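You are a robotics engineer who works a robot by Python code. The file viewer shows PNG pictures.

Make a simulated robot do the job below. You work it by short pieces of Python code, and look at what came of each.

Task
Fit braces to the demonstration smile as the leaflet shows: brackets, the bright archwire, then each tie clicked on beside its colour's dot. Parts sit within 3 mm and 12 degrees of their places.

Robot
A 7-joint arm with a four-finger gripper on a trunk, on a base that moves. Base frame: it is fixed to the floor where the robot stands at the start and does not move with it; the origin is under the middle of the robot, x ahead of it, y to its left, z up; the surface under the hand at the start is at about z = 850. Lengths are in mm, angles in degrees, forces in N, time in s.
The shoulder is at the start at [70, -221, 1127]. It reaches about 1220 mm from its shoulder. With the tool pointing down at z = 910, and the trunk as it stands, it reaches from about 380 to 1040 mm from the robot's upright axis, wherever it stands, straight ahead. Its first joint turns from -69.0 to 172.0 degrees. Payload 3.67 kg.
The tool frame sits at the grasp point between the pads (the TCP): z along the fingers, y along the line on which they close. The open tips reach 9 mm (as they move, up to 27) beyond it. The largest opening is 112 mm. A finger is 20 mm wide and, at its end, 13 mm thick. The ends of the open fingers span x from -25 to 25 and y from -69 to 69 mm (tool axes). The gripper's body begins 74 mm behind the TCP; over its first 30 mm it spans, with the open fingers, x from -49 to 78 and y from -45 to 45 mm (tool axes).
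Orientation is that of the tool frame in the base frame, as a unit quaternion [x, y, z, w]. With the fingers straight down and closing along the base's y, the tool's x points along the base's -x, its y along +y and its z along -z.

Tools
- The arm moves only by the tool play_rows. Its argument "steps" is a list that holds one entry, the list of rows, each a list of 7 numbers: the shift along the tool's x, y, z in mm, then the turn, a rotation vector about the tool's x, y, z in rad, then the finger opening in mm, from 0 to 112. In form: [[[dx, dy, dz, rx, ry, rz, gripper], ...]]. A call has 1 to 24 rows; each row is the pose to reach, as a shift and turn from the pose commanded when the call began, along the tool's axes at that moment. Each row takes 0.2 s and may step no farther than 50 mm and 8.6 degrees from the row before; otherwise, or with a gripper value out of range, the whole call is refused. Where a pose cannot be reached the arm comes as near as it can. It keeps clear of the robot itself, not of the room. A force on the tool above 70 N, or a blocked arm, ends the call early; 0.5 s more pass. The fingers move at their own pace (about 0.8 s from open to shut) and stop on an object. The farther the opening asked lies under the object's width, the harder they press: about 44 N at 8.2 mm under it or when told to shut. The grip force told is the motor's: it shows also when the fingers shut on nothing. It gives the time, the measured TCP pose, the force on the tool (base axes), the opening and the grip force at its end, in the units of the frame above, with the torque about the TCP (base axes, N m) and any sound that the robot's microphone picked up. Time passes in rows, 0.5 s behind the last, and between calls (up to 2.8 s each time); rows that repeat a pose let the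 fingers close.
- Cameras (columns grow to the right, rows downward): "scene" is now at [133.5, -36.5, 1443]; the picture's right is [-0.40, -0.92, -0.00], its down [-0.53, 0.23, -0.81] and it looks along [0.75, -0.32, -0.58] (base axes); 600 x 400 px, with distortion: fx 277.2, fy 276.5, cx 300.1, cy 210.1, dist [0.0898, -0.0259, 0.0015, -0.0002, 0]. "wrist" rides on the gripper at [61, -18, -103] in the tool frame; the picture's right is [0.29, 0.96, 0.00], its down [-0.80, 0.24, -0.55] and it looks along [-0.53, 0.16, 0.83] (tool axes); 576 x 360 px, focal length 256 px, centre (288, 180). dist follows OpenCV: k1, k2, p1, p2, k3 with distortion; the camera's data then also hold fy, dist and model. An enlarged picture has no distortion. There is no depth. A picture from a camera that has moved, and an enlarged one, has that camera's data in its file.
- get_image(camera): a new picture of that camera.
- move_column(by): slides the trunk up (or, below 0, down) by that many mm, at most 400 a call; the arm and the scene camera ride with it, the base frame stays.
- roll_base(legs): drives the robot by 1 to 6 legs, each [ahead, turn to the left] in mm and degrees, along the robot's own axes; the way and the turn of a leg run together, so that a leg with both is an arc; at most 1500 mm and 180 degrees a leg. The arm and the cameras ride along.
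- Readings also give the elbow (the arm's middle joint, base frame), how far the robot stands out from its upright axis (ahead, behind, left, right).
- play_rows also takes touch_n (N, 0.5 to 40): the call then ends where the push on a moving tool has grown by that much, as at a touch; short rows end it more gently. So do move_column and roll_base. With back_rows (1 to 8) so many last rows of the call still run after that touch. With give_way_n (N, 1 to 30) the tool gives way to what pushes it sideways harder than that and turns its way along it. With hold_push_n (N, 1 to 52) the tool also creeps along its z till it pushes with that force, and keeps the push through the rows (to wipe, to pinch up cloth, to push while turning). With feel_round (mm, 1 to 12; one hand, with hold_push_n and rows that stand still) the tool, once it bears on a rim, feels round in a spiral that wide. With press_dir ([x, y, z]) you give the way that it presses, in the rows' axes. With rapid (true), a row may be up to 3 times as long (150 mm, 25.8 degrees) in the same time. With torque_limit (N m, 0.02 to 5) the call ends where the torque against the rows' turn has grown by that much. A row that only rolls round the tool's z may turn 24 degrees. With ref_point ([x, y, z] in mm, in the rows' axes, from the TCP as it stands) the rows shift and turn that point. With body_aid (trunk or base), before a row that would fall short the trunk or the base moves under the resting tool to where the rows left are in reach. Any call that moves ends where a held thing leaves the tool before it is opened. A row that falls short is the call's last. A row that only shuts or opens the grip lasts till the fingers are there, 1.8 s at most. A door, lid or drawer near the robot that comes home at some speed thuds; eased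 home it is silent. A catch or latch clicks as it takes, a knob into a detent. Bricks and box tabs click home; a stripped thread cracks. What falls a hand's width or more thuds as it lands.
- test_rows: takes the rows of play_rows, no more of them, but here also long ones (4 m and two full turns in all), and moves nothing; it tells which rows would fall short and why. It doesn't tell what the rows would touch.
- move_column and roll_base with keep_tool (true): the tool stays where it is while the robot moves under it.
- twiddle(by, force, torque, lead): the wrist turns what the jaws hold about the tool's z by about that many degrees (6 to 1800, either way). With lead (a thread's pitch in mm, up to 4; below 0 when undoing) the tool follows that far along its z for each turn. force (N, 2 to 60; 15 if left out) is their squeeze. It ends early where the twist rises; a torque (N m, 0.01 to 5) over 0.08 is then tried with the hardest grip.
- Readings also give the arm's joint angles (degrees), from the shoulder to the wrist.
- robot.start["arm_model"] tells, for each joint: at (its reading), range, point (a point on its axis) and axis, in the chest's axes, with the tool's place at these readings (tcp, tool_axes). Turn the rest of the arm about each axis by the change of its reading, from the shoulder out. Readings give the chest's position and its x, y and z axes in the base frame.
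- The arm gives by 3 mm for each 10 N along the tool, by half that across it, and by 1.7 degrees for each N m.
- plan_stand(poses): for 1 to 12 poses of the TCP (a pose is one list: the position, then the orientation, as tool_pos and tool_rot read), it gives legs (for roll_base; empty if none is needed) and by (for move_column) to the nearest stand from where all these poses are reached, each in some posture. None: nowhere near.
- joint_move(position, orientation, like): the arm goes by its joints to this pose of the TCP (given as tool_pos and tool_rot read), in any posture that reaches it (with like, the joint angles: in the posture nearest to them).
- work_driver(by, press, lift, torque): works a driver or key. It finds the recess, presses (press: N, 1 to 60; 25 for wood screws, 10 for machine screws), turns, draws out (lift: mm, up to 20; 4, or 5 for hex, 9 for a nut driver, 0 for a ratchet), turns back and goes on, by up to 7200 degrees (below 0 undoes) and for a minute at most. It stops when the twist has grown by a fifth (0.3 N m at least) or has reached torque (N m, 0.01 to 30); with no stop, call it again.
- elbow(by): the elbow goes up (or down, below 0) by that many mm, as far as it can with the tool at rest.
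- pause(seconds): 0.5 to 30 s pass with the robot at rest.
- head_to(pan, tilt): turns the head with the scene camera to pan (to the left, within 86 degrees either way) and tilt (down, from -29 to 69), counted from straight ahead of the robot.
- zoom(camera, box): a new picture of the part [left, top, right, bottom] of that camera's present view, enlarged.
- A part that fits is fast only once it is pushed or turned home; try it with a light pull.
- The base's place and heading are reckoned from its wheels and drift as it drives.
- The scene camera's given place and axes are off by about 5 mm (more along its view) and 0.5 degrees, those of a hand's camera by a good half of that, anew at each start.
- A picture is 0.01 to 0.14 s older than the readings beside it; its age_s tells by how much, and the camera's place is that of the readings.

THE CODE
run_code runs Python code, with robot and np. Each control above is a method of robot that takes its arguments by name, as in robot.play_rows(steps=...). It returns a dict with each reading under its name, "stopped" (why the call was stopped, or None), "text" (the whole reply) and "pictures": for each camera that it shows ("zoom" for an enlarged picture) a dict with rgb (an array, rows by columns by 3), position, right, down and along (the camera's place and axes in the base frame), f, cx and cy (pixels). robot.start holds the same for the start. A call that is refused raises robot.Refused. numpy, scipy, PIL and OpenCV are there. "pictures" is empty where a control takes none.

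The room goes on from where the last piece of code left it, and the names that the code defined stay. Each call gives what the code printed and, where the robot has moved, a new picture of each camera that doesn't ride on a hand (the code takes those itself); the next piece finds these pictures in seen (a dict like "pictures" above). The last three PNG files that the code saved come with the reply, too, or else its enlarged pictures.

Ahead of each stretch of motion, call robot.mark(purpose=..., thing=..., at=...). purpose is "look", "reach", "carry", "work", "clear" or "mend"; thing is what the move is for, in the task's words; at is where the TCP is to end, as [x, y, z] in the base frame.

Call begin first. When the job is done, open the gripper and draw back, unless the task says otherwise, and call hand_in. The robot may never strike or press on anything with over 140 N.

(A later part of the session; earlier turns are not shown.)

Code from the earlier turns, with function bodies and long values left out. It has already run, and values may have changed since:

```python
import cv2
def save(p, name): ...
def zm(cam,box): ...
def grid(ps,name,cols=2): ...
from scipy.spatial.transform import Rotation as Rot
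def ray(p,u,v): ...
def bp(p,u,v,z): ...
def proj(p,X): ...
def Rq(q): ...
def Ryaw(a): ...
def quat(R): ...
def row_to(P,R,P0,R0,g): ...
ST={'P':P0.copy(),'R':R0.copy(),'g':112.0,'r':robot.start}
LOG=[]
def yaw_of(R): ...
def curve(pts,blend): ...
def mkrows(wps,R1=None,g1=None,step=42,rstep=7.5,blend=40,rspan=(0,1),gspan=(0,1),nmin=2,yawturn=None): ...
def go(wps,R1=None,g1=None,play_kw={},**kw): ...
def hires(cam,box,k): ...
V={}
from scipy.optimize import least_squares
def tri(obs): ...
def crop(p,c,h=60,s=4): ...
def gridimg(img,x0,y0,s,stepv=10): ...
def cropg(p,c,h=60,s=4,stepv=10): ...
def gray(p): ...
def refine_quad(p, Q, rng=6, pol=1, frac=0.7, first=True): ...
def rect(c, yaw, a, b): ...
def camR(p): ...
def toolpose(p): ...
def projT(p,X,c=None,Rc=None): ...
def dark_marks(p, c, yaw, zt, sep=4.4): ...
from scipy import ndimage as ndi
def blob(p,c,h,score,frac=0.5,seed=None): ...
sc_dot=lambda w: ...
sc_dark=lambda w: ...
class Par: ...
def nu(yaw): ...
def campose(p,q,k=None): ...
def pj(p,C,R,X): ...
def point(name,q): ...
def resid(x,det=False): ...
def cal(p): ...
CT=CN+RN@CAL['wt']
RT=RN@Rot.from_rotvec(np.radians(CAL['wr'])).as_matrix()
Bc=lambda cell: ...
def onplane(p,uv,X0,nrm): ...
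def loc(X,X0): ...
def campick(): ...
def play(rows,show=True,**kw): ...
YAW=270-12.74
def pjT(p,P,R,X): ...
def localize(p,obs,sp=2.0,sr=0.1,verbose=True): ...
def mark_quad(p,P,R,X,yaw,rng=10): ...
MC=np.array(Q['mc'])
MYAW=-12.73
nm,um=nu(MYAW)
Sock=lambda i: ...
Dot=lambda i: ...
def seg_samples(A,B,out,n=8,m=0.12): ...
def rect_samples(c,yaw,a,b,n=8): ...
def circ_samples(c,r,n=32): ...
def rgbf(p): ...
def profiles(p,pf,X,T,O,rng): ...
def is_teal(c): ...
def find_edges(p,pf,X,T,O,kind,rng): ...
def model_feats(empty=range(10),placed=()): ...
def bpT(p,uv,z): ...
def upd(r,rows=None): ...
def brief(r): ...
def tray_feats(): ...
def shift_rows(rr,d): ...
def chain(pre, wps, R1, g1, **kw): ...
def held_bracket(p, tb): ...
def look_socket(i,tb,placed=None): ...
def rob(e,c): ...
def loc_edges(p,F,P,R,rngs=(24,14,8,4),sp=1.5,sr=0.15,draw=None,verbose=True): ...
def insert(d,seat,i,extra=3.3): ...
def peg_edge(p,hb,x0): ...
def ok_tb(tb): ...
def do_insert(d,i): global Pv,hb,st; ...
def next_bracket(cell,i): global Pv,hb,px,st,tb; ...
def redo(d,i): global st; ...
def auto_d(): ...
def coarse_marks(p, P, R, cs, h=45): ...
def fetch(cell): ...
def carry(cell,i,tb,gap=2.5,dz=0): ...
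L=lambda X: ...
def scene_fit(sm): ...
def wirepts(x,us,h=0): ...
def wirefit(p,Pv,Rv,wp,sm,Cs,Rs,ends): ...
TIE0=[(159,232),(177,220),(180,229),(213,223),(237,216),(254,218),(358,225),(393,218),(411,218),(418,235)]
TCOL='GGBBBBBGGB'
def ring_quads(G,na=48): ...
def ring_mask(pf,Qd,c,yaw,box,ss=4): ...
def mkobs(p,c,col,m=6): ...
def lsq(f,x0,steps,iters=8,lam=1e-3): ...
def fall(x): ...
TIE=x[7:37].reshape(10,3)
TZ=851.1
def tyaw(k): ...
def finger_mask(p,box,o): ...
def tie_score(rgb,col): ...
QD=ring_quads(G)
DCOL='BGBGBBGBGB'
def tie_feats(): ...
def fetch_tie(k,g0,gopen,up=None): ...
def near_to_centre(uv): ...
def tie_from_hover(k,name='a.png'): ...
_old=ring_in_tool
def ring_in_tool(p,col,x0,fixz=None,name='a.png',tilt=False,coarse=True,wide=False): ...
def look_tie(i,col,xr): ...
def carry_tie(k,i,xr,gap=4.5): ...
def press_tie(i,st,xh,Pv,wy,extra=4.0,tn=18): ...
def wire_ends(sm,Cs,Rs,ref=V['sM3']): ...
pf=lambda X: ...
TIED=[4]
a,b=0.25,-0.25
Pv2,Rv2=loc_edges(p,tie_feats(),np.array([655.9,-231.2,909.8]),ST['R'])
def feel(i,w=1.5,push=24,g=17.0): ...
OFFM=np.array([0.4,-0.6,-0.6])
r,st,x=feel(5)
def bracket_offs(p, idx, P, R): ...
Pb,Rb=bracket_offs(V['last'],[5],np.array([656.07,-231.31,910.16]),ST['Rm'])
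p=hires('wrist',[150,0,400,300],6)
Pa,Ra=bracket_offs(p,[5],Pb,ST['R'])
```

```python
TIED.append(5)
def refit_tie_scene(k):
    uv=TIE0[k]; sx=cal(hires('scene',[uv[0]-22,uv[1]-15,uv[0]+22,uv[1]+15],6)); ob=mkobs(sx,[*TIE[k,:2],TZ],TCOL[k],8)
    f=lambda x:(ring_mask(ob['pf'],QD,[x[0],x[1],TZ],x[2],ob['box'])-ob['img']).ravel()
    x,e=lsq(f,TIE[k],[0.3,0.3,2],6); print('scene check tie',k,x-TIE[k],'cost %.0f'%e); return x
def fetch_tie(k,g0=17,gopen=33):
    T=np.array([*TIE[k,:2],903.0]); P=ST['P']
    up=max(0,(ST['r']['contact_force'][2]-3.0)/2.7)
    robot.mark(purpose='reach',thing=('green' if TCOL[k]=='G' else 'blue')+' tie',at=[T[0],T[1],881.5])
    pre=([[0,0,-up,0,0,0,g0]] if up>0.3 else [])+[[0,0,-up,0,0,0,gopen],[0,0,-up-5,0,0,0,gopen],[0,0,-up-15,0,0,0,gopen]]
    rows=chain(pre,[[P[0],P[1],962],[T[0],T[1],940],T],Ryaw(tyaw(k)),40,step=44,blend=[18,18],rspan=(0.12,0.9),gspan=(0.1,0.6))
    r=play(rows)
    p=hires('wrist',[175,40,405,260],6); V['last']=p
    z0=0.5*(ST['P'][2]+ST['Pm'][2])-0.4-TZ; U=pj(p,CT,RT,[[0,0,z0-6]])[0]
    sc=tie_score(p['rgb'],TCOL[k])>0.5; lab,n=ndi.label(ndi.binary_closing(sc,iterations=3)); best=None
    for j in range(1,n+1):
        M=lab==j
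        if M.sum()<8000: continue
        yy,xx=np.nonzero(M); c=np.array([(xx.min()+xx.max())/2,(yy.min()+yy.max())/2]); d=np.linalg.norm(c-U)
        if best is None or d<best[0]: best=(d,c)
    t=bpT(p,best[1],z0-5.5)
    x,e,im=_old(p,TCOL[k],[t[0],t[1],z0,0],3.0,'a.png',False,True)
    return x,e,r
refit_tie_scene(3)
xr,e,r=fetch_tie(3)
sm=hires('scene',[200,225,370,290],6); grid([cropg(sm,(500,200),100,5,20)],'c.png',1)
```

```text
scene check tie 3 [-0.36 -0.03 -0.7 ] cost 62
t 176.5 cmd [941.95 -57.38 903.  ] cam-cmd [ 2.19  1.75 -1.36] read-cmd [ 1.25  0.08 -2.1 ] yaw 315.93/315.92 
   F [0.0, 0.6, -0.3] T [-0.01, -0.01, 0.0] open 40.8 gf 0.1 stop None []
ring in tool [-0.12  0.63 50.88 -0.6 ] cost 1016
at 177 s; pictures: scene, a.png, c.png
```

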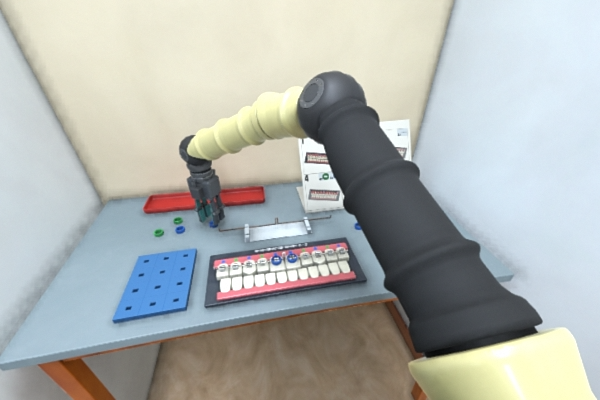

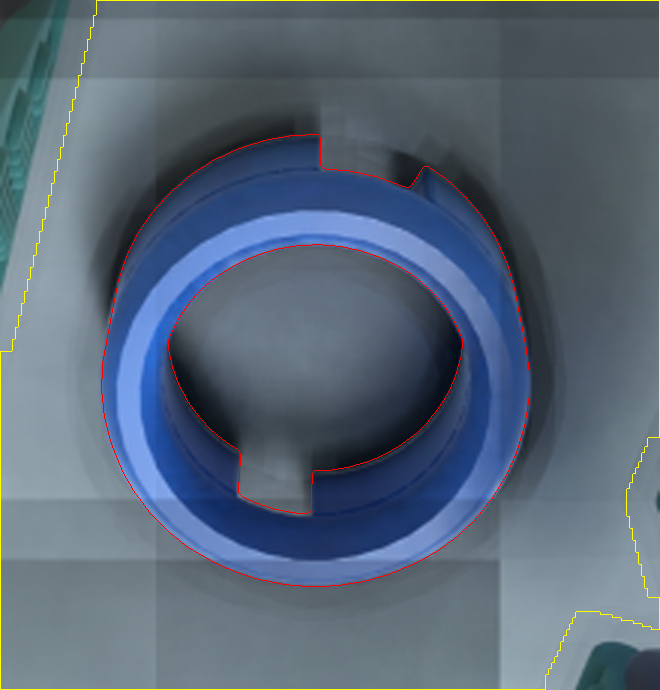

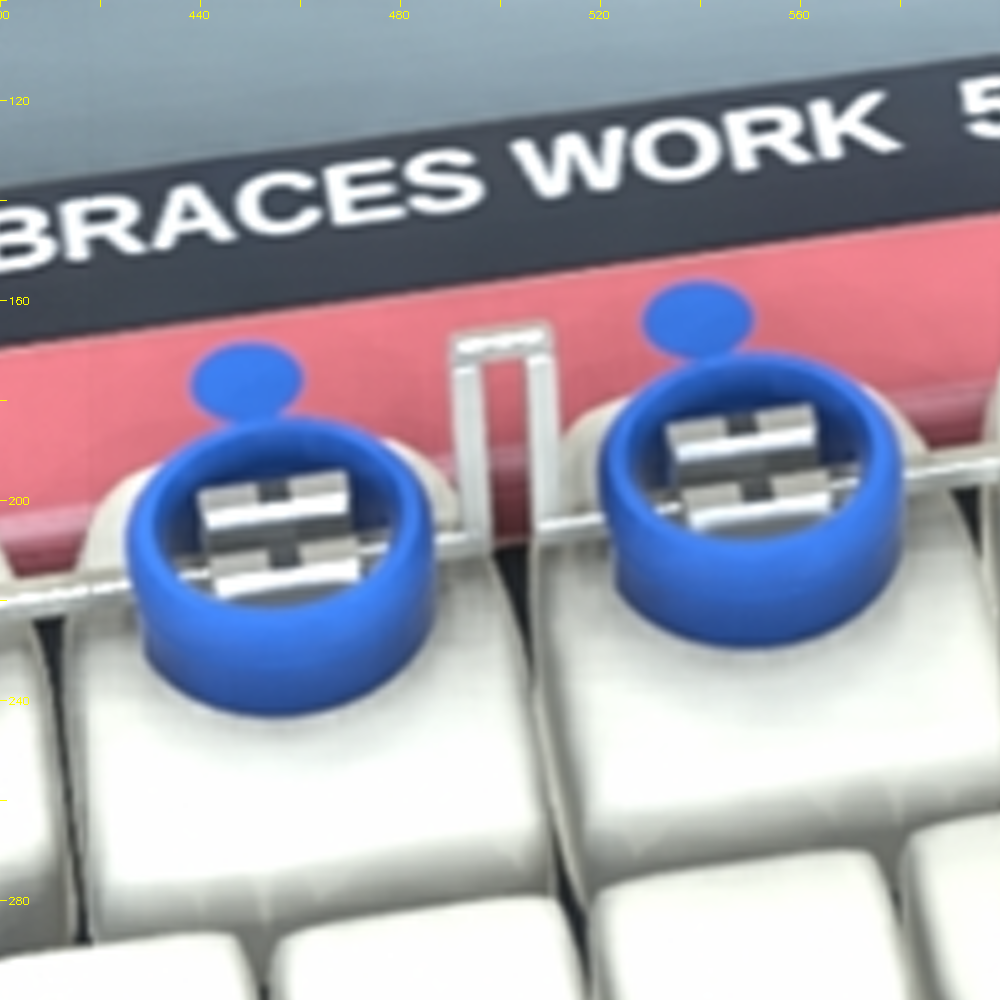

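```python
def take_tie(k,i,xr,gap=4.0):
    assert TCOL[k]==DCOL[i] and abs(xr[0])<4 and abs(xr[1])<4 and abs(xr[3])<6
    dz=xr[2]-30.2; dx,dy=xr[0]-0.1,xr[1]; rz=float(np.radians(xr[3]))
    H=Sock(i).copy(); H[2]=MC[2]+10+gap+30.2; H=H-OFFM; P=ST['P']
    robot.mark(purpose='carry',thing=('green' if TCOL[k]=='G' else 'blue')+' tie to tooth %d'%(i+1),at=(H-[0,0,10+gap]).tolist())
    pre=[[dx*0.6,dy*0.6,dz*0.3,0,0,0,39],[dx,dy,dz*0.75,0,0,0,37],[dx,dy,dz,0,0,0,35],[dx,dy,dz,0,0,0,18],[dx,dy,dz-4,0,0,0,18],[dx,dy,dz-13,0,0,0,18]]
    rows=chain(pre,[[P[0],P[1],945],[H[0],H[1],962],H],Ryaw(YAW+xr[3]),18,step=46,blend=[25,16],rspan=(0.1,0.82))
    print(len(rows)); r=play(rows)
    assert 24<r['opening']<28
    return look_tie(i,TCOL[k],np.array([0,0,30.4,xr[3]]))
def lower_tie(i,st,xh,Pv,wy,over=2.5):
    err=Pv-ST['P']; ch=ST['R'].T@(0.2*(OFFM-err))
    d=st[:2]-(xh[:2]+[-0.15,0.08])-ch[:2]; seat=st[2]-xh[2]+0.3
    dy=wy-xh[3]; rz=float(np.radians(dy)) if abs(dy)>2 else 0.0
    print('d',d,'turn %.1f'%np.degrees(rz))
    robot.mark(purpose='work',thing='click the tie onto its bracket',at=(ST['P']-[0,0,seat]).tolist())
    z0=max(0,seat-12.5)
    zs=[z0]+list(np.linspace(z0,seat,4)[1:])+[seat+over]
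    return play([[float(d[0]),float(d[1]),float(z),0,0,rz,18] for z in zs],touch_n=14)
st,xh,Pv,wy=take_tie(3,2,xr)
```

```text
20
t 181.4 cmd [ 681.86 -114.56  924.07] cam-cmd [ 0.46 -0.76 -1.83] read-cmd [-0.36 -0.54 -1.97] yaw 256.66/256.49 
   F [0.1, -0.9, 0.3] T [0.02, 0.0, 0.0] open 26.2 gf 34.3 stop None []
ring in tool [ 0.03 -0.   30.82 -2.79] cost 1080
vis-prior [-0.73 -0.59 -0.92  0.18 -0.04 -0.11] feats ['d5', 'd32', 'm16', 'm16', 'm16', 'm16', 'm16', 'm16', 'm16', 'm16'] mad 0.45 inl 0.97
socket [-0.97 -0.46 42.47] diff [-0.99 -0.46] to seat 11.65 wire dir in tool -0.71 notch -2.79 vis-cmd [-0.3  -1.57 -2.34]
at 181 s; pictures: scene, b.png
```

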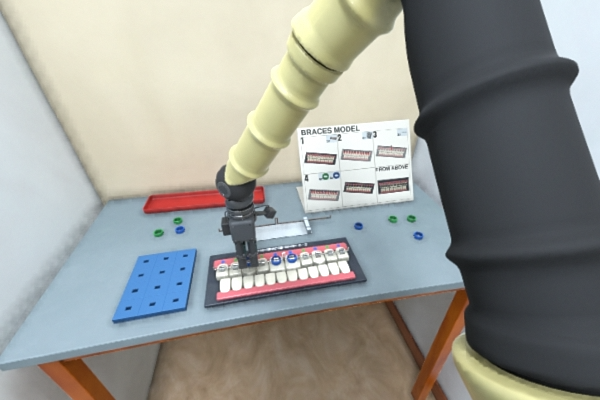

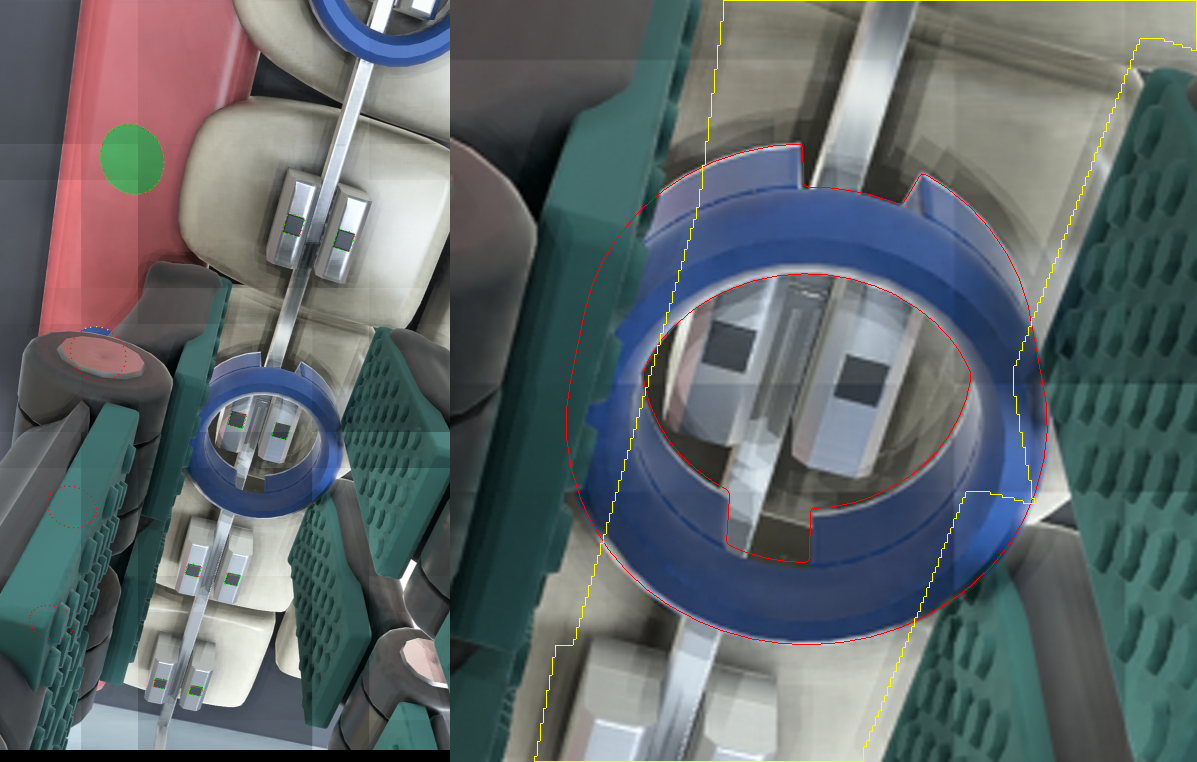

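```python
r=lower_tie(2,st,xh,Pv,wy)
p=hires('wrist',[150,0,400,300],6)
Pv2,Rv2=loc_edges(p,tie_feats(),np.array([*Sock(2)[:2],909.8]),ST['R']); print('socket',Rv2.T@(Sock(2)-Pv2))
if 'heard' not in r:
    r,st,x=feel(2,1.0,14,18.0)
    Pb,Rb=bracket_offs(V['last'],[2],ST['P']+OFFM,ST['Rm']); print(np.degrees(Rb[:2,2]),np.degrees(ST['Rm'][:2,2]))
```

```text
d [-0.62 -0.44] turn 2.1
t 182.7 cmd [ 682.44 -114.05  909.62] cam-cmd [0.56 0.45 1.62] read-cmd [ 0.86  0.05 -1.82] yaw 254.59/254.64 
   F [0.2, 0.1, 2.6] T [-0.02, -0.01, -0.01] open 26.2 gf 34.5 stop None []
vis-prior [ 0.76  0.29 -0.73  0.22 -0.04  0.13] feats ['d32', 'm16', 'm16', 'm16', 'm16', 'm16', 'm16', 'm16', 'm16'] mad 0.42 inl 1.00
socket [ 0.6   0.64 29.8 ]
t 188.6 F [-2.5, -0.6, 0.3] T [-0.02, -0.08, 0.04] heard pop, snap went [-0.7, -0.2, 0.2] stopped in row 3: it sank and bears again, or is held from two sides; the commanded pose is now the measured one
vis-prior [ 0.4   0.02 -0.82  0.08 -0.17 -0.81] feats ['d32', 'm16', 'm16', 'm16', 'm16', 'm16', 'm16', 'm16', 'm16'] mad 0.43 inl 0.97
socket [ 0.21  0.11 29.89] [ 682.34 -115.02  909.16] [0.17 0.08]
ring in tool [ 0.43 -0.01 30.11 -3.25] cost 2567
vis-prior [-0.06  0.02 -0.1   0.04 -0.39  0.06] feats ['d32', 'm16', 'm16', 'm16', 'm16', 'm16', 'm16'] mad 0.41 inl 1.00
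bracket 2 off n,u [0.1  0.03] 40
[0.36 0.12] [-0.03  0.07]
at 189 s; pictures: scene, c.png
```

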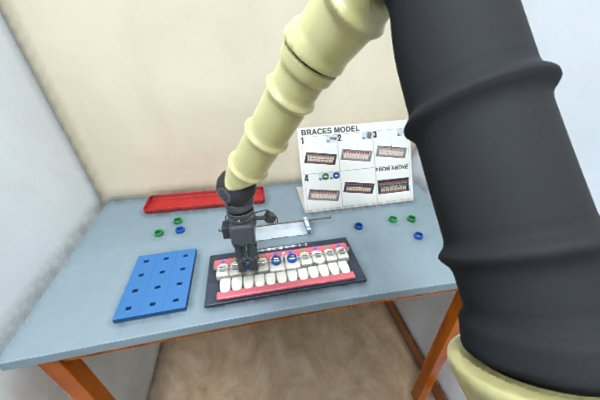

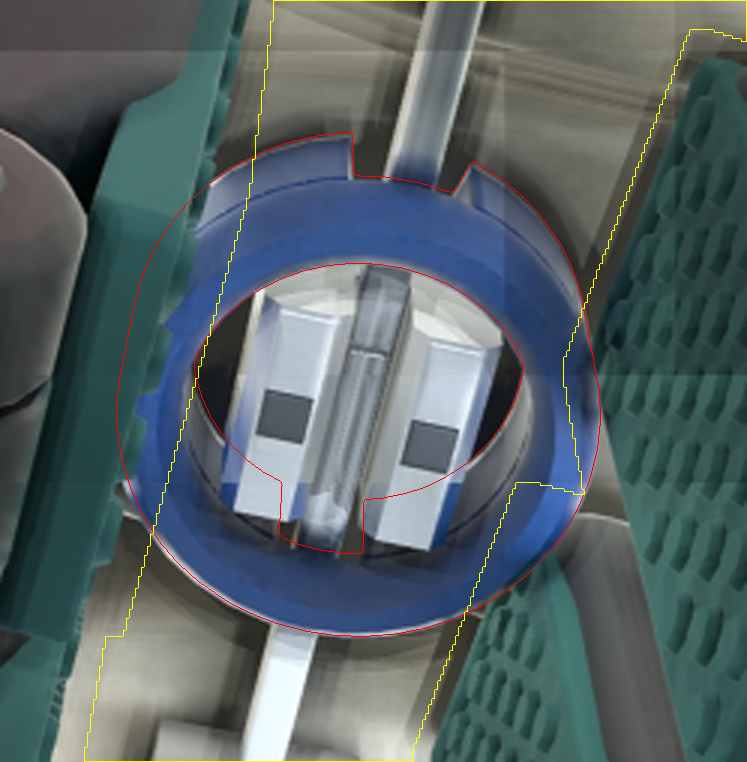

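```python
def pull_check(i,g=18.0):
    Pb=ST['P']+OFFM; Fz=ST['r']['contact_force'][2]
    robot.mark(purpose='work',thing='light pull on the tie',at=(Pb+[0,0,0.5]).tolist())
    z0=max(0,Fz-0.5)/2.7
    r=play([[0,0,-(z0+0.35*k),0,0,0,g] for k in range(1,8)],touch_n=2.0+max(0,Fz))
    p=hires('wrist',[150,0,400,300],6); V['last']=p
    Pa,Ra=loc_edges(p,tie_feats(),Pb,ST['R']); s=Ra.T@(Sock(i)-Pa); print('after pull',Pa-Pb,s,r['stopped'])
    ok=bool(r['stopped']) and abs((Pa-Pb)[2])<0.3 and 'heard' not in r
    if ok: TIED.append(i)
    return ok
def sync_R():
    ST['R']=ST['Rm'].copy()
sync_R()
ok=pull_check(2); print(ok)
if ok:
    refit_tie_scene(2)
    xr,e,r=fetch_tie(2,18)
```

```text
t 190.3 cmd [ 681.94 -114.43  910.66] cam-cmd [-0.01  0.39 -0.04] read-cmd [-0.64 -0.17 -0.96] yaw 253.66/253.68 
   F [-2.9, -1.8, -0.2] T [-0.03, -0.14, 0.04] open 26.2 gf 34.2 stop stopped in row 6: the force on the tool changed by as much as was aske []
vis-prior [-0.13 -0.14  0.03 -0.05 -0.29  0.1 ] feats ['d32', 'm16', 'm16', 'm16', 'm16', 'm16', 'm16', 'm16', 'm16'] mad 0.47 inl 0.97
after pull [-0.13 -0.14  0.03] [ 0.02  0.09 29.92] stopped in row 6: the force on the tool changed by as much as was asked; the commanded pose now lies on the row's line, as far along as the tool got
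True
scene check tie 2 [-0.63 -0.21  2.25] cost 60
t 194.2 cmd [956.28  47.51 903.  ] cam-cmd [ 1.1   1.82 -0.63] read-cmd [ 0.02  1.49 -0.3 ] yaw 258.65/259.00 
   F [-0.6, -0.7, 0.5] T [-0.03, -0.01, 0.0] open 40.0 gf 0.0 stop None []
ring in tool [ 1.05 -0.04 51.44  2.88] cost 915
at 194 s; pictures: scene, a.png
```

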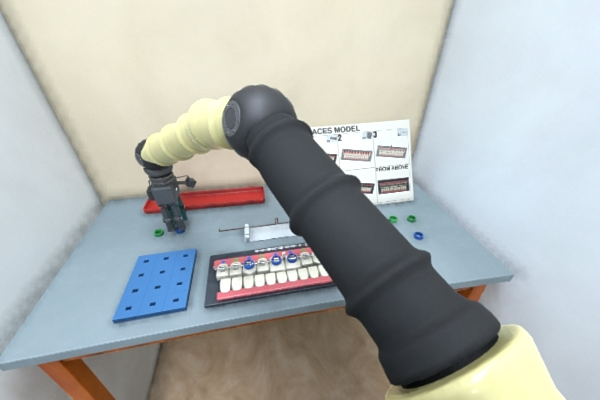

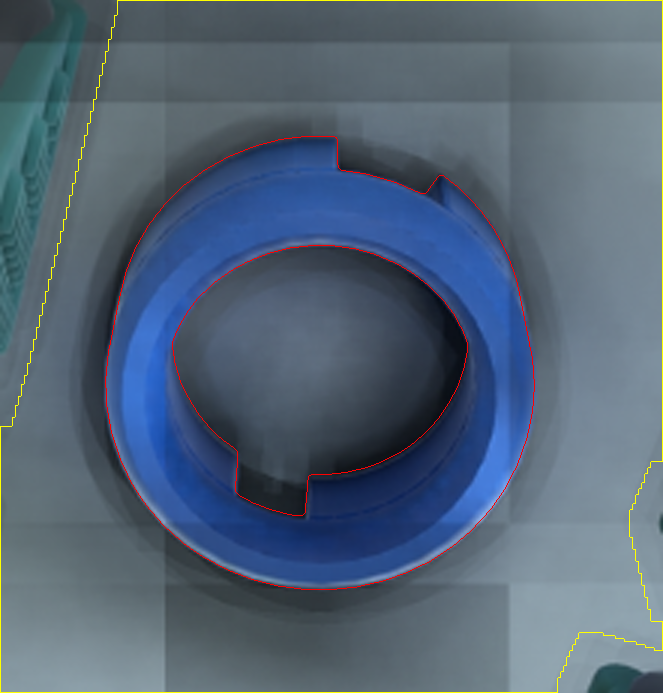

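```python
def chain(pre,wps,R1,g1,**kw):
    sv,sR,sg=ST['P'].copy(),ST['R'].copy(),ST['g']; d=np.array(pre[-1][:3],float); Rp=Rot.from_rotvec(pre[-1][3:6])
    ST['P']=sv+sR@d; ST['R']=sR@Rp.as_matrix(); ST['g']=pre[-1][6]
    try: rr=mkrows(wps,R1,g1,**kw)
    finally: ST['P']=sv; ST['R']=sR; ST['g']=sg
    return [list(map(float,a)) for a in pre]+[[float(v) for v in list(d+Rp.apply(a[:3]))+list((Rp*Rot.from_rotvec(a[3:6])).as_rotvec())+[a[6]]] for a in rr]
def take_tie(k,i,xr,gap=4.5):
    assert TCOL[k]==DCOL[i] and abs(xr[0])<4 and abs(xr[1])<4 and abs(xr[3])<7
    dz=xr[2]-30.4; dx,dy=xr[0]-0.1,xr[1]; rz=float(np.radians(xr[3]))
    H=Sock(i).copy(); H[2]=MC[2]+10+gap+30.2; H=H-OFFM; P=ST['P']
    robot.mark(purpose='carry',thing=('green' if TCOL[k]=='G' else 'blue')+' tie to tooth %d'%(i+1),at=(H-[0,0,10+gap]).tolist())
    pre=[[dx*0.6,dy*0.6,dz*0.3,0,0,rz*0.6,39],[dx,dy,dz*0.75,0,0,rz,37],[dx,dy,dz,0,0,rz,35],[dx,dy,dz,0,0,rz,18],[dx,dy,dz-4,0,0,rz,18],[dx,dy,dz-13,0,0,rz,18]]
    rows=chain(pre,[[P[0],P[1],945],[H[0],H[1],962],H],Ryaw(YAW),18,step=47,blend=[25,16],rspan=(0.1,0.85))
    r=play(rows)
    assert 24<r['opening']<28
    return look_tie(i,TCOL[k],np.array([0,0,30.4,0]))
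OFFM=np.array([0.3,-0.8,-1.0])
st,xh,Pv,wy=take_tie(2,0,xr)
```

```text
t 198.5 cmd [697.61 -45.1  924.97] cam-cmd [ 0.65  1.37 -1.26] read-cmd [ 0.49  1.3  -2.97] yaw 257.26/257.33 
   F [-0.5, 0.3, -0.7] T [-0.01, 0.02, 0.03] open 25.9 gf 34.9 stop None []
ring in tool [ 0.37 -0.09 30.85  2.8 ] cost 999
vis-prior [ 0.77  0.61 -1.08  0.09 -0.09  0.15] feats ['d10', 'd32', 'm16', 'm16', 'm16', 'm16'] mad 0.36 inl 0.96
socket [ 1.65  0.67 43.29] diff [1.28 0.77] to seat 12.44 wire dir in tool 0.15 notch 2.80 vis-cmd [ 1.25  0.6  -2.41]
at 199 s; pictures: scene, b.png
```

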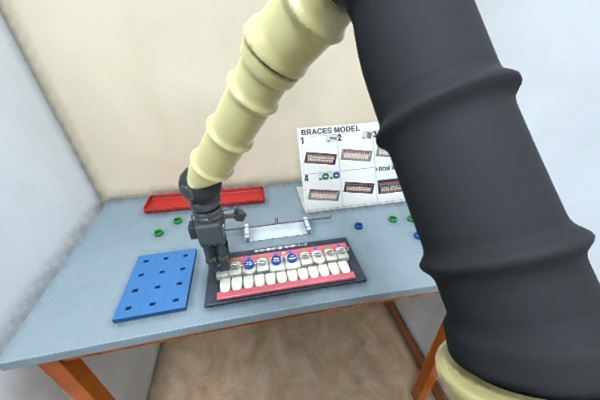

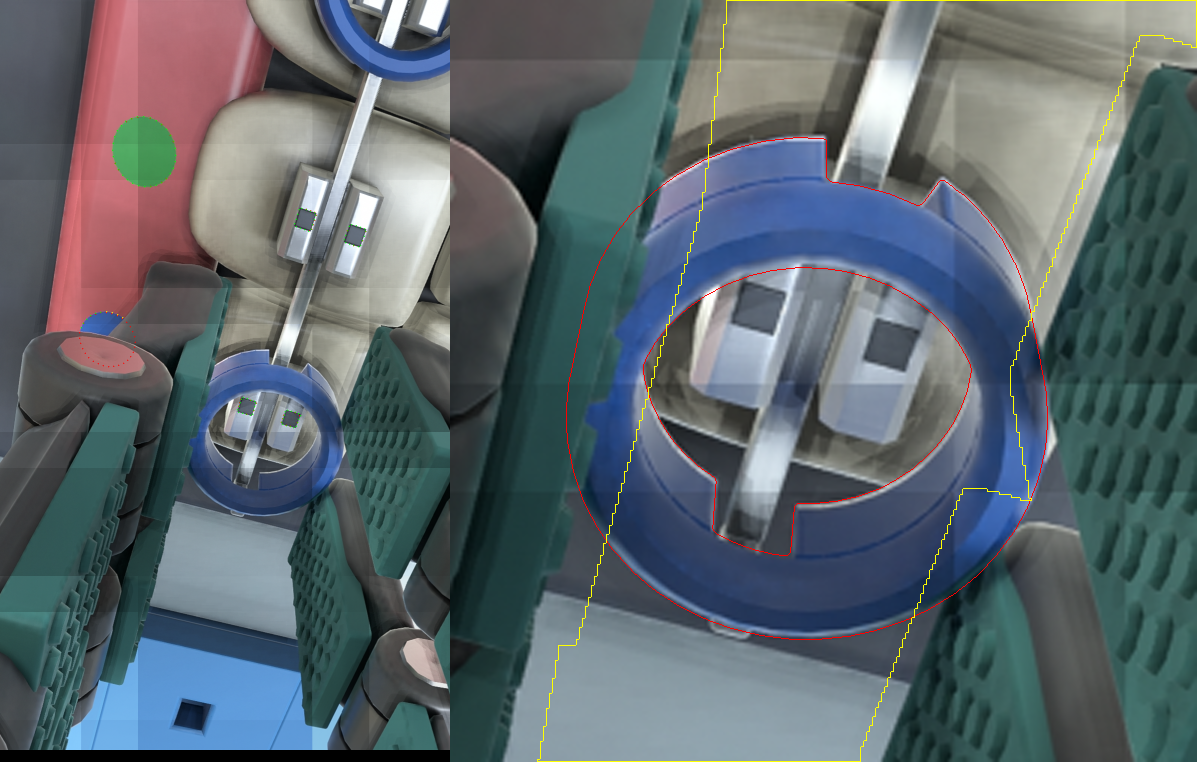

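```python
def fit_tie(i,w=1.5,push=12):
    global r
    r=lower_tie(i,st,xh,Pv,wy,over=2.8)
    p=hires('wrist',[150,0,400,300],6)
    Pv2,Rv2=loc_edges(p,tie_feats(),np.array([*Sock(i)[:2],909.8]),ST['R']); s=Rv2.T@(Sock(i)-Pv2); print('socket',s)
    if s[2]>xh[2]+1.5: grid([cropg(p,(825,870),200,2,20)],'c.png',1); return False
    if 'heard' not in r:
        r,s,x=feel(i,w,push,18.0); sync_R()
        Pb,Rb=bracket_offs(V['last'],[i],ST['P']+OFFM,ST['Rm'])
    if 'snap' not in str(r.get('heard')): return False
    return pull_check(i)
ok=fit_tie(0,1.5,10); print(ok)
```

```text
d [1.11 0.56] turn -2.6
t 199.7 cmd [696.82 -46.06 909.43] cam-cmd [ 2.65  0.63 -0.1 ] read-cmd [ 1.08 -0.24  1.37] yaw 259.90/259.81 
   F [-0.3, 1.2, 4.1] T [-0.02, -0.02, -0.02] open 25.9 gf 34.2 stop None []
vis-prior [ 0.91 -0.42  0.31  0.05  0.    0.02] feats ['d32', 'm6', 'm16', 'm16', 'm16', 'm16'] mad 0.34 inl 0.94
socket [-0.23  0.96 30.84]
t 202.4 F [-1.4, -2.5, 0.8] T [-0.1, -0.01, 0.02] heard pop, snap went [-0.1, 1.1, 0.1] stopped in row 3: it sank and bears again, or is held from two sides; the commanded pose is now the measured one
vis-prior [-0.12 -0.16  1.09 -0.13 -0.1   0.14] feats ['d4', 'd32', 'm16', 'm16', 'm16', 'm16'] mad 0.40 inl 0.98
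socket [ 0.76  0.38 30.8 ] [698.36 -45.14 910.07] [ 0.1  -0.13]
ring in tool [ 0.47  0.01 31.01  2.35] cost 2596
vis-prior [ 0.12 -0.13  0.33  0.27 -0.17  0.04] feats ['d4', 'd32', 'm16', 'm16'] mad 0.34 inl 1.00
bracket 0 off n,u [0.08 0.18] 40
t 203.8 cmd [698.06 -44.34 911.07] cam-cmd [ 1.02  0.9  -1.45] read-cmd [-0.86  0.14 -0.87] yaw 259.87/259.87 
   F [-1.5, -2.3, 0.8] T [-0.07, -0.09, 0.0] open 25.9 gf 34.7 stop stopped in row 4: the force on the tool changed by as much as was aske []
vis-prior [-0.25 -0.33  0.1  -0.15 -0.13  0.21] feats ['d32', 'm16', 'm16', 'm16', 'm16'] mad 0.30 inl 1.00
after pull [-0.25 -0.33  0.1 ] [ 0.32  0.17 30.9 ] stopped in row 4: the force on the tool changed by as much as was asked; the commanded pose now lies on the row's line, as far along as the tool got
True
at 204 s; pictures: scene, c.png
```

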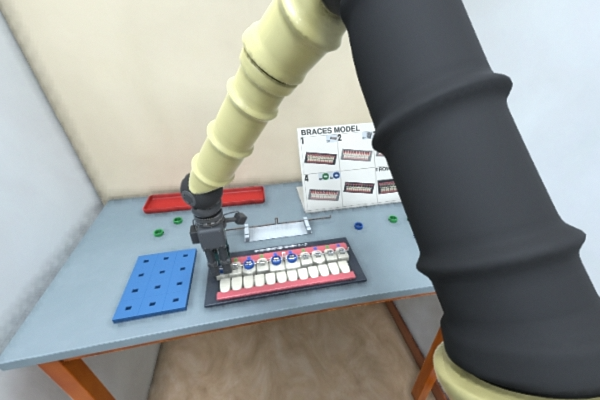

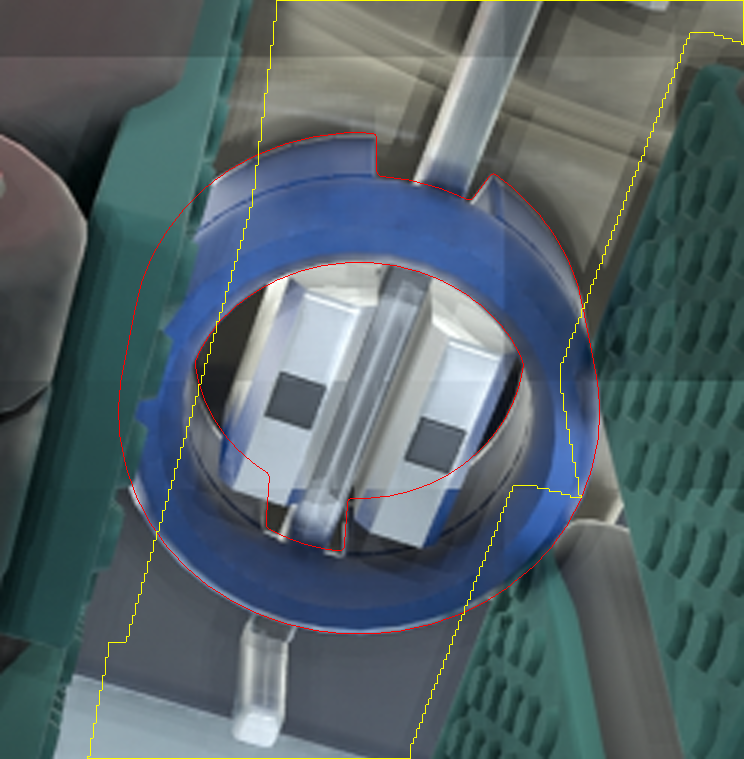

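```python
refit_tie_scene(0)
xr,e,r=fetch_tie(0,18)
assert 'heard' not in r
if abs(xr[0])<4 and abs(xr[1])<4 and abs(xr[3])<7 and e<2500:
    st,xh,Pv,wy=take_tie(0,1,xr)
    Pb,Rb=bracket_offs(V['last'],[0,2],Pv,ST['R'])
```

```text
scene check tie 0 [-0.29 -0.07  0.27] cost 41
t 207.6 cmd [967.99 110.6  903.  ] cam-cmd [ 2.8   0.25 -2.46] read-cmd [ 2.81  1.2  -4.4 ] yaw 261.96/261.76 
   F [-0.7, -0.3, 0.5] T [-0.02, 0.01, 0.0] open 39.9 gf 0.0 stop None []
ring in tool [-0.45  1.87 50.67  0.41] cost 644
t 212.1 cmd [690.01 -78.75 924.97] cam-cmd [ 2.18  1.15 -1.27] read-cmd [ 1.69  1.45 -2.57] yaw 257.26/257.08 
   F [-0.3, -0.1, 0.0] T [0.0, 0.0, 0.0] open 25.8 gf 34.2 stop None []
ring in tool [ 0.16 -0.02 31.27  0.93] cost 1117
vis-prior [-0.03 -0.23 -0.72  0.03 -0.11  0.01] feats ['d8', 'd32', 'm16', 'm16', 'm16', 'm16', 'm16', 'm16'] mad 0.57 inl 0.96
socket [ 0.68  0.87 43.64] diff [0.51 0.89] to seat 12.38 wire dir in tool 0.01 notch 0.93 vis-cmd [ 1.21 -0.36 -2.05]
vis-prior [ 0.21 -0.08 -0.06  0.23  0.09  0.04] feats ['d8', 'd32', 'm16', 'm16'] mad 0.34 inl 0.97
bracket 0 off n,u [0.06 0.12] 40
bracket 2 off n,u [0.19 0.09] 40
at 212 s; pictures: scene, a.png, b.png
```

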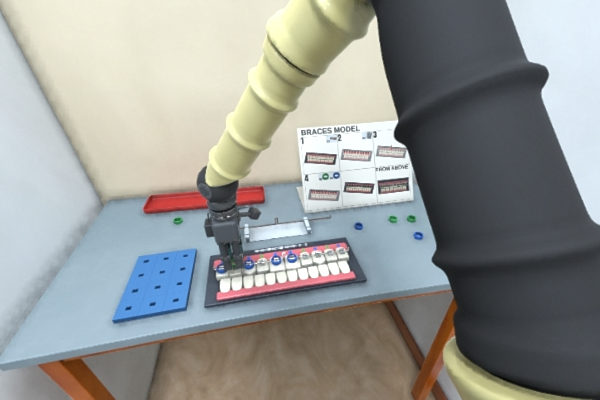

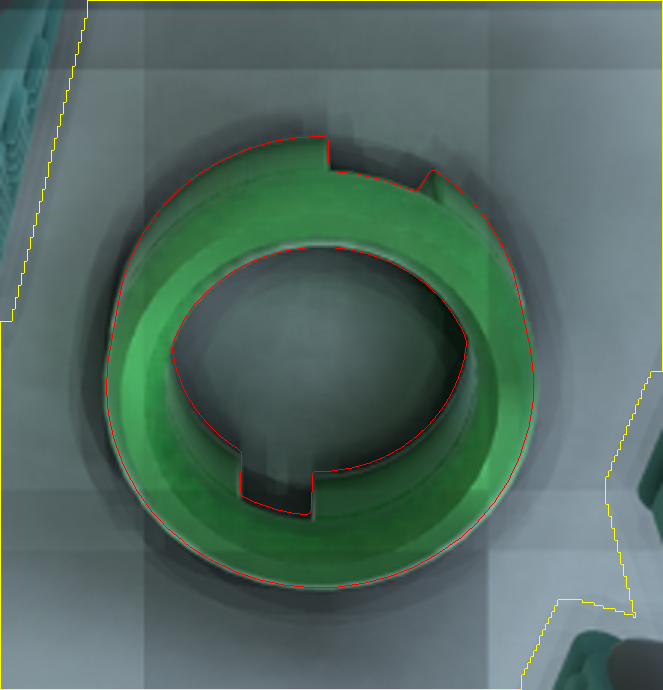

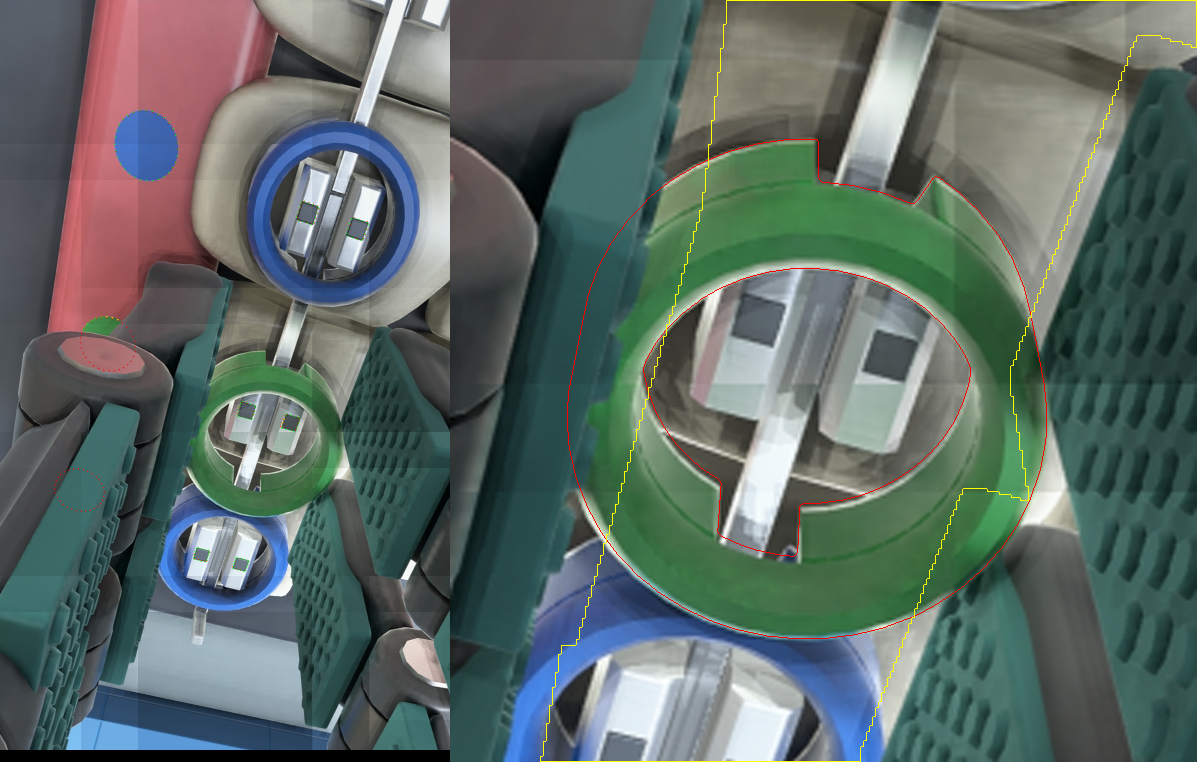

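```python
p=V['last']; V['h1']=p; V['h1']['Pv']=Pv
def fit_circle(p,pf,c,r0,rng=4,n=120,pol=None):
    x=np.array([0,0,r0])
    for rg in (rng,2.5):
        X,T,O=circ_samples(c+x[0]*nm+x[1]*um,x[2],n); U,N,ds,pr,ok=profiles(p,pf,X,T,O,rg)
        g=np.linalg.norm(np.gradient(pr,0.5,axis=1),axis=2); E=[]
        for j in np.where(ok)[0]:
            k=10+np.argmax(g[j,10:-10]*np.exp(-0.5*(ds[10:-10]/(1.5*rg))**2))
            if g[j,k]<2.5 or not(g[j,k]>=g[j,k-1] and g[j,k]>=g[j,k+1]): continue
            ci,co=pr[j,k-5],pr[j,k+5]
            if min(ci.max()/ci.min(),co.max()/co.min())<1.35: continue
            dk=0.5*(g[j,k-1]-g[j,k+1])/(g[j,k-1]-2*g[j,k]+g[j,k+1]); E.append((O[j],N[j],U[j]+N[j]*(ds[k]+0.5*dk)))
        O_,N_,U_=[np.array(a) for a in zip(*E)]
        s=least_squares(lambda y:((pf(c+y[0]*nm+y[1]*um+y[2]*O_)-U_)*N_).sum(1),x,loss='cauchy',f_scale=0.7); x=s.x
    return x,len(E),np.median(np.abs(s.fun)),U_
def mark_off(p,pf,i):
    out=[]
    for s_ in (1,-1):
        X,T,O=rect_samples(Sock(i)+s_*4.33*nm+[0,0,10],MYAW,3,2.95,10); E=find_edges(p,pf,X,T,O,'mark',4)
        if len(E)<16: out.append([np.nan]*4); continue
        X,N,U=[np.array(a) for a in zip(*E)]; c=Sock(i)+s_*4.33*nm+[0,0,10]
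        f=lambda y:((pf(c+y[0]*nm+y[1]*um+((X-c)@nm)[:,None]*nm*y[2]+((X-c)@um)[:,None]*um*y[3])-U)*N).sum(1)
        out.append(least_squares(f,[0,0,1,1],loss='cauchy').x)
    return np.array(out)
Pq,Rq_=loc_edges(p,model_feats([],[1]),Pv,ST['R'],sr=0.12); pf=lambda X:pjT(p,Pq,Rq_,X); dr=p['rgb'].copy()
np.set_printoptions(precision=3,suppress=True,linewidth=160)
for i in (0,1,2): print('marks',i,mark_off(p,pf,i).tolist().__repr__()[:0],mark_off(p,pf,i).ravel())
for i in (0,2):
    for r0 in (11.4,13.0):
        x,n,m,U=fit_circle(p,pf,Sock(i)+[0,0,12.25],r0); print('ring',i,x,n,'%.2f'%m)
        for q in U: cv2.circle(dr,tuple(np.round(q).astype(int)),1,(255,255,0),-1)
np.set_printoptions(precision=2,suppress=True,linewidth=160)
grid([dr[200:640,760:1200],dr[900:1340,550:990]],'a.png',2)
```

```text
vis-prior [ 0.16  0.1  -0.18  0.02  0.01  0.01] feats ['d8', 'd32', 'm16', 'm16'] mad 0.37 inl 0.96
marks 0  [0.097 0.017 0.968 1.031 0.085 0.008 0.971 1.032]
marks 1  [ 0.022  0.018  0.976  1.018 -0.034 -0.022  0.982  1.013]
marks 2  [0.167 0.15  0.977 0.996 0.141 0.124 0.979 0.993]
ring 0 [ 0.137 -0.917 11.43 ] 88 0.10
ring 0 [ 0.206 -0.513 13.099] 35 0.70
ring 2 [ 0.22  -0.151 11.434] 116 0.14
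ring 2 [ 0.217 -0.151 12.932] 95 0.18
at 212 s; pictures: a.png
```

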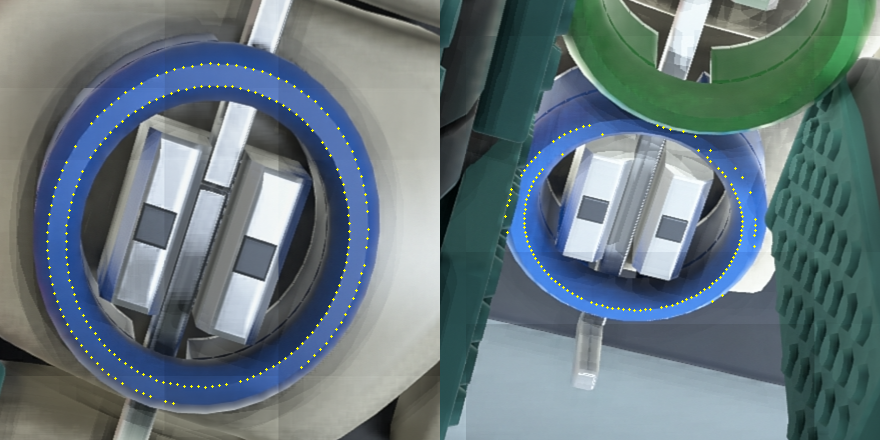

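```python
import inspect
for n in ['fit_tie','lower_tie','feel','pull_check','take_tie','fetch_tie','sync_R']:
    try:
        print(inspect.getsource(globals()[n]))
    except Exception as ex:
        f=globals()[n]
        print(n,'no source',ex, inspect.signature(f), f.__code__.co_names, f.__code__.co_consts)
print(ST['P'],ST['g'],TIED)
sm=hires('scene',[200,225,370,290],6)
print(type(sm), sm.keys() if isinstance(sm,dict) else '')
```

```text
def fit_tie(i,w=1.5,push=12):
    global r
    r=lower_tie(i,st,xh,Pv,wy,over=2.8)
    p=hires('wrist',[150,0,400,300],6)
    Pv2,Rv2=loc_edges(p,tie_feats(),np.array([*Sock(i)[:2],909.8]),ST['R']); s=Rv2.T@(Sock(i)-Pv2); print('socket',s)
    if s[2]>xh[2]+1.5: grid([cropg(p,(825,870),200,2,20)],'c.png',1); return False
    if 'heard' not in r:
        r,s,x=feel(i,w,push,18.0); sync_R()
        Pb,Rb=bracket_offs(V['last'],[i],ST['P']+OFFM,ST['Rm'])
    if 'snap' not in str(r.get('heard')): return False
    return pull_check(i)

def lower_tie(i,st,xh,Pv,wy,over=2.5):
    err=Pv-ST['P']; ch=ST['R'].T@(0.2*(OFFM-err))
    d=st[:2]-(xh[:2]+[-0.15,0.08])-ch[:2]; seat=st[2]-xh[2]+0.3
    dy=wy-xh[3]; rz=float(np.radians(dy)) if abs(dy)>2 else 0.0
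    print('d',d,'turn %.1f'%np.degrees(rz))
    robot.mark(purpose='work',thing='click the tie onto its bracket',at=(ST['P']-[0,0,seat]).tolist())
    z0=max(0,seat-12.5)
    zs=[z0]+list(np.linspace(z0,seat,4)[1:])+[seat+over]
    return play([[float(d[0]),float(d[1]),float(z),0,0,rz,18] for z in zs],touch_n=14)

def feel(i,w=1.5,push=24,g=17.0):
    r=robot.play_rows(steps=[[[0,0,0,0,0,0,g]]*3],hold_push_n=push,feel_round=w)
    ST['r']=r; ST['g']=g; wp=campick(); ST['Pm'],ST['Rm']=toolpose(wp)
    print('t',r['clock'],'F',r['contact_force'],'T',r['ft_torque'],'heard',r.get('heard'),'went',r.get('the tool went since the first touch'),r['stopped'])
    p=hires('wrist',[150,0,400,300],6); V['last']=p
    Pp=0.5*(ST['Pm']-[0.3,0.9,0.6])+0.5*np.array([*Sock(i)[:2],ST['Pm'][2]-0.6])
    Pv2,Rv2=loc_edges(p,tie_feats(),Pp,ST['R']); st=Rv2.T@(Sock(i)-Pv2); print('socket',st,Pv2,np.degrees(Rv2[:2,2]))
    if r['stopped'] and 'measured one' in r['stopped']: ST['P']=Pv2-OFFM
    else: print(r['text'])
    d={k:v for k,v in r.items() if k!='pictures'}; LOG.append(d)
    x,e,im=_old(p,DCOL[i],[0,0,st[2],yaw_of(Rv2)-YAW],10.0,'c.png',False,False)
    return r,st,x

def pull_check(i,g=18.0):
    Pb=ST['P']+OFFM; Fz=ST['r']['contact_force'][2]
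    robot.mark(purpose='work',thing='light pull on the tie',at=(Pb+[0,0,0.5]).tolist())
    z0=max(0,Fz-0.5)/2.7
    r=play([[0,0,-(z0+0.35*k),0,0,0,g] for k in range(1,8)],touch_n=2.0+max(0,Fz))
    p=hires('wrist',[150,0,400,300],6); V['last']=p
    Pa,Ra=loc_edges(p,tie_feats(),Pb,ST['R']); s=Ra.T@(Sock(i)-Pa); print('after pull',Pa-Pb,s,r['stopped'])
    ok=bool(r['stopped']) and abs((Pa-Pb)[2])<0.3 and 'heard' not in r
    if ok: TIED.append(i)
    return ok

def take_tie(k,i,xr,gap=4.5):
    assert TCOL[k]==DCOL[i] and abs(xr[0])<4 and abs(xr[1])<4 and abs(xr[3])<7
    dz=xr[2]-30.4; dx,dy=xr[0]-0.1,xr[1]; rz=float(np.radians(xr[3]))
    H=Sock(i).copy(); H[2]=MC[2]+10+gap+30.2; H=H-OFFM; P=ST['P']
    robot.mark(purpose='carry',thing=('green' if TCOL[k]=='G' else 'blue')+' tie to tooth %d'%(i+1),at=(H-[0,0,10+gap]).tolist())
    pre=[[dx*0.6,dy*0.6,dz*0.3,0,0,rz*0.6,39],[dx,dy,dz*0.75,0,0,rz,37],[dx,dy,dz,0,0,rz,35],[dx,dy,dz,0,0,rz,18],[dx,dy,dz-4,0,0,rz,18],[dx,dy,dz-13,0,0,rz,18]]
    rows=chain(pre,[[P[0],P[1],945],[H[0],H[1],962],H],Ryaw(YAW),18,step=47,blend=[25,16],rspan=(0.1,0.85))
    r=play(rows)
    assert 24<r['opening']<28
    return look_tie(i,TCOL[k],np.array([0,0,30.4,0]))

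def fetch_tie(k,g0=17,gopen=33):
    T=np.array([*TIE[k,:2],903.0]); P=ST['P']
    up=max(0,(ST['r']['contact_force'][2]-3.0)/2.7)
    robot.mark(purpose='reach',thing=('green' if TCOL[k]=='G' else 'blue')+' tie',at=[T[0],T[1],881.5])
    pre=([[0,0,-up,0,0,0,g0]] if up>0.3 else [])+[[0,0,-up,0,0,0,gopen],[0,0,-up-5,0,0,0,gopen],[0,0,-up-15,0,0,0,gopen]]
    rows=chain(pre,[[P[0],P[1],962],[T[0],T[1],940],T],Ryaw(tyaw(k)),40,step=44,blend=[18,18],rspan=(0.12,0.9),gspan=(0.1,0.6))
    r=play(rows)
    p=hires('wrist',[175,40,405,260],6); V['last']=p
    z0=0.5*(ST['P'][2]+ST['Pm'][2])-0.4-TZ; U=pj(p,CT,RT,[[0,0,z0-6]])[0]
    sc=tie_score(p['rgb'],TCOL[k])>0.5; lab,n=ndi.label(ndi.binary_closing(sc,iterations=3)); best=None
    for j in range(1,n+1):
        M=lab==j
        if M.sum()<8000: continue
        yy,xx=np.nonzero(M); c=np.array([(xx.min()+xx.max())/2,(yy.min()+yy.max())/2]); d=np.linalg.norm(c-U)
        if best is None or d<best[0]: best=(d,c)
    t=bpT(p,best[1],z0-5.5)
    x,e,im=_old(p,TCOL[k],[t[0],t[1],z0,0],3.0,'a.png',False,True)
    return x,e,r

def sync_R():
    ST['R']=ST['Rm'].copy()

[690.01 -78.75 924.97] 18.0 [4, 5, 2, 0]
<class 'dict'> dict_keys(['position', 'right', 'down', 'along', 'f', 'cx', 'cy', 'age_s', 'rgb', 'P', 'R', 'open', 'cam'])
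at 212 s; pictures: 1628_zoom.png, 1629_zoom.png, 1630_zoom.png
```

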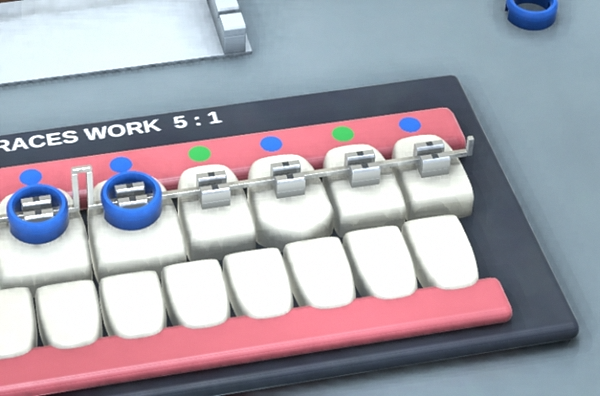

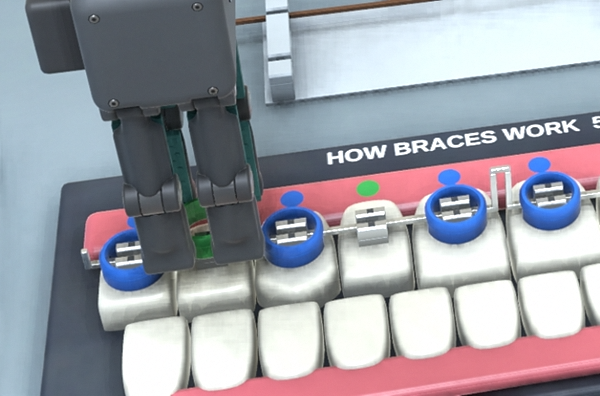

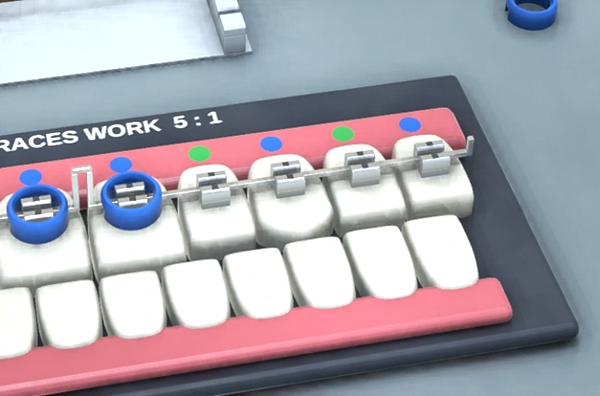

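```python
import linecache
print(st,xh,Pv,wy)
r=lower_tie(1,st,xh,Pv,wy,over=3.2)
def measure(i,tag='c.png',Pp=None):
    p=hires('wrist',[150,0,400,300],6); V['last']=p
    Pp=np.array([*Sock(i)[:2],909.8]) if Pp is None else Pp
    Pv2,Rv2=loc_edges(p,tie_feats(),Pp,ST['R']); s=Rv2.T@(Sock(i)-Pv2)
    x,e,im=_old(p,DCOL[i],[0,0,s[2],yaw_of(Rv2)-YAW],10.0,tag,False,False)
    print('socket in tool',s,'ring',x,'ring-socket',x[:3]-s,'TCP',Pv2,'tilt',np.degrees(Rv2[:2,2]))
    return p,Pv2,Rv2,s,x
m0=measure(1)
```

```text
[ 0.68  0.87 43.64] [ 0.16 -0.02 31.27  0.93] [691.22 -79.11 922.92] 0.013373174078139982
d [0.54 0.65] turn 0.0
t 213.4 cmd [689.25 -79.13 909.1 ] cam-cmd [2.49 1.27 2.25] read-cmd [ 0.85  1.03 -0.7 ] yaw 257.26/257.21 
   F [-0.7, 0.4, 3.7] T [-0.02, 0.08, 0.02] open 25.8 gf 34.2 stop None []
vis-prior [ 0.67  0.34  0.02  0.03 -0.13  0.  ] feats ['d32', 'm16', 'm16', 'm16', 'm16', 'm16', 'm16'] mad 0.52 inl 0.95
ring in tool [ 0.55 -0.03 30.75  0.34] cost 2348
socket in tool [ 0.51  0.64 30.55] ring [ 0.55 -0.03 30.75  0.34] ring-socket [ 0.05 -0.67  0.2 ] TCP [690.98 -79.22 909.82] tilt [0.13 0.03]
at 213 s; pictures: scene, c.png
```

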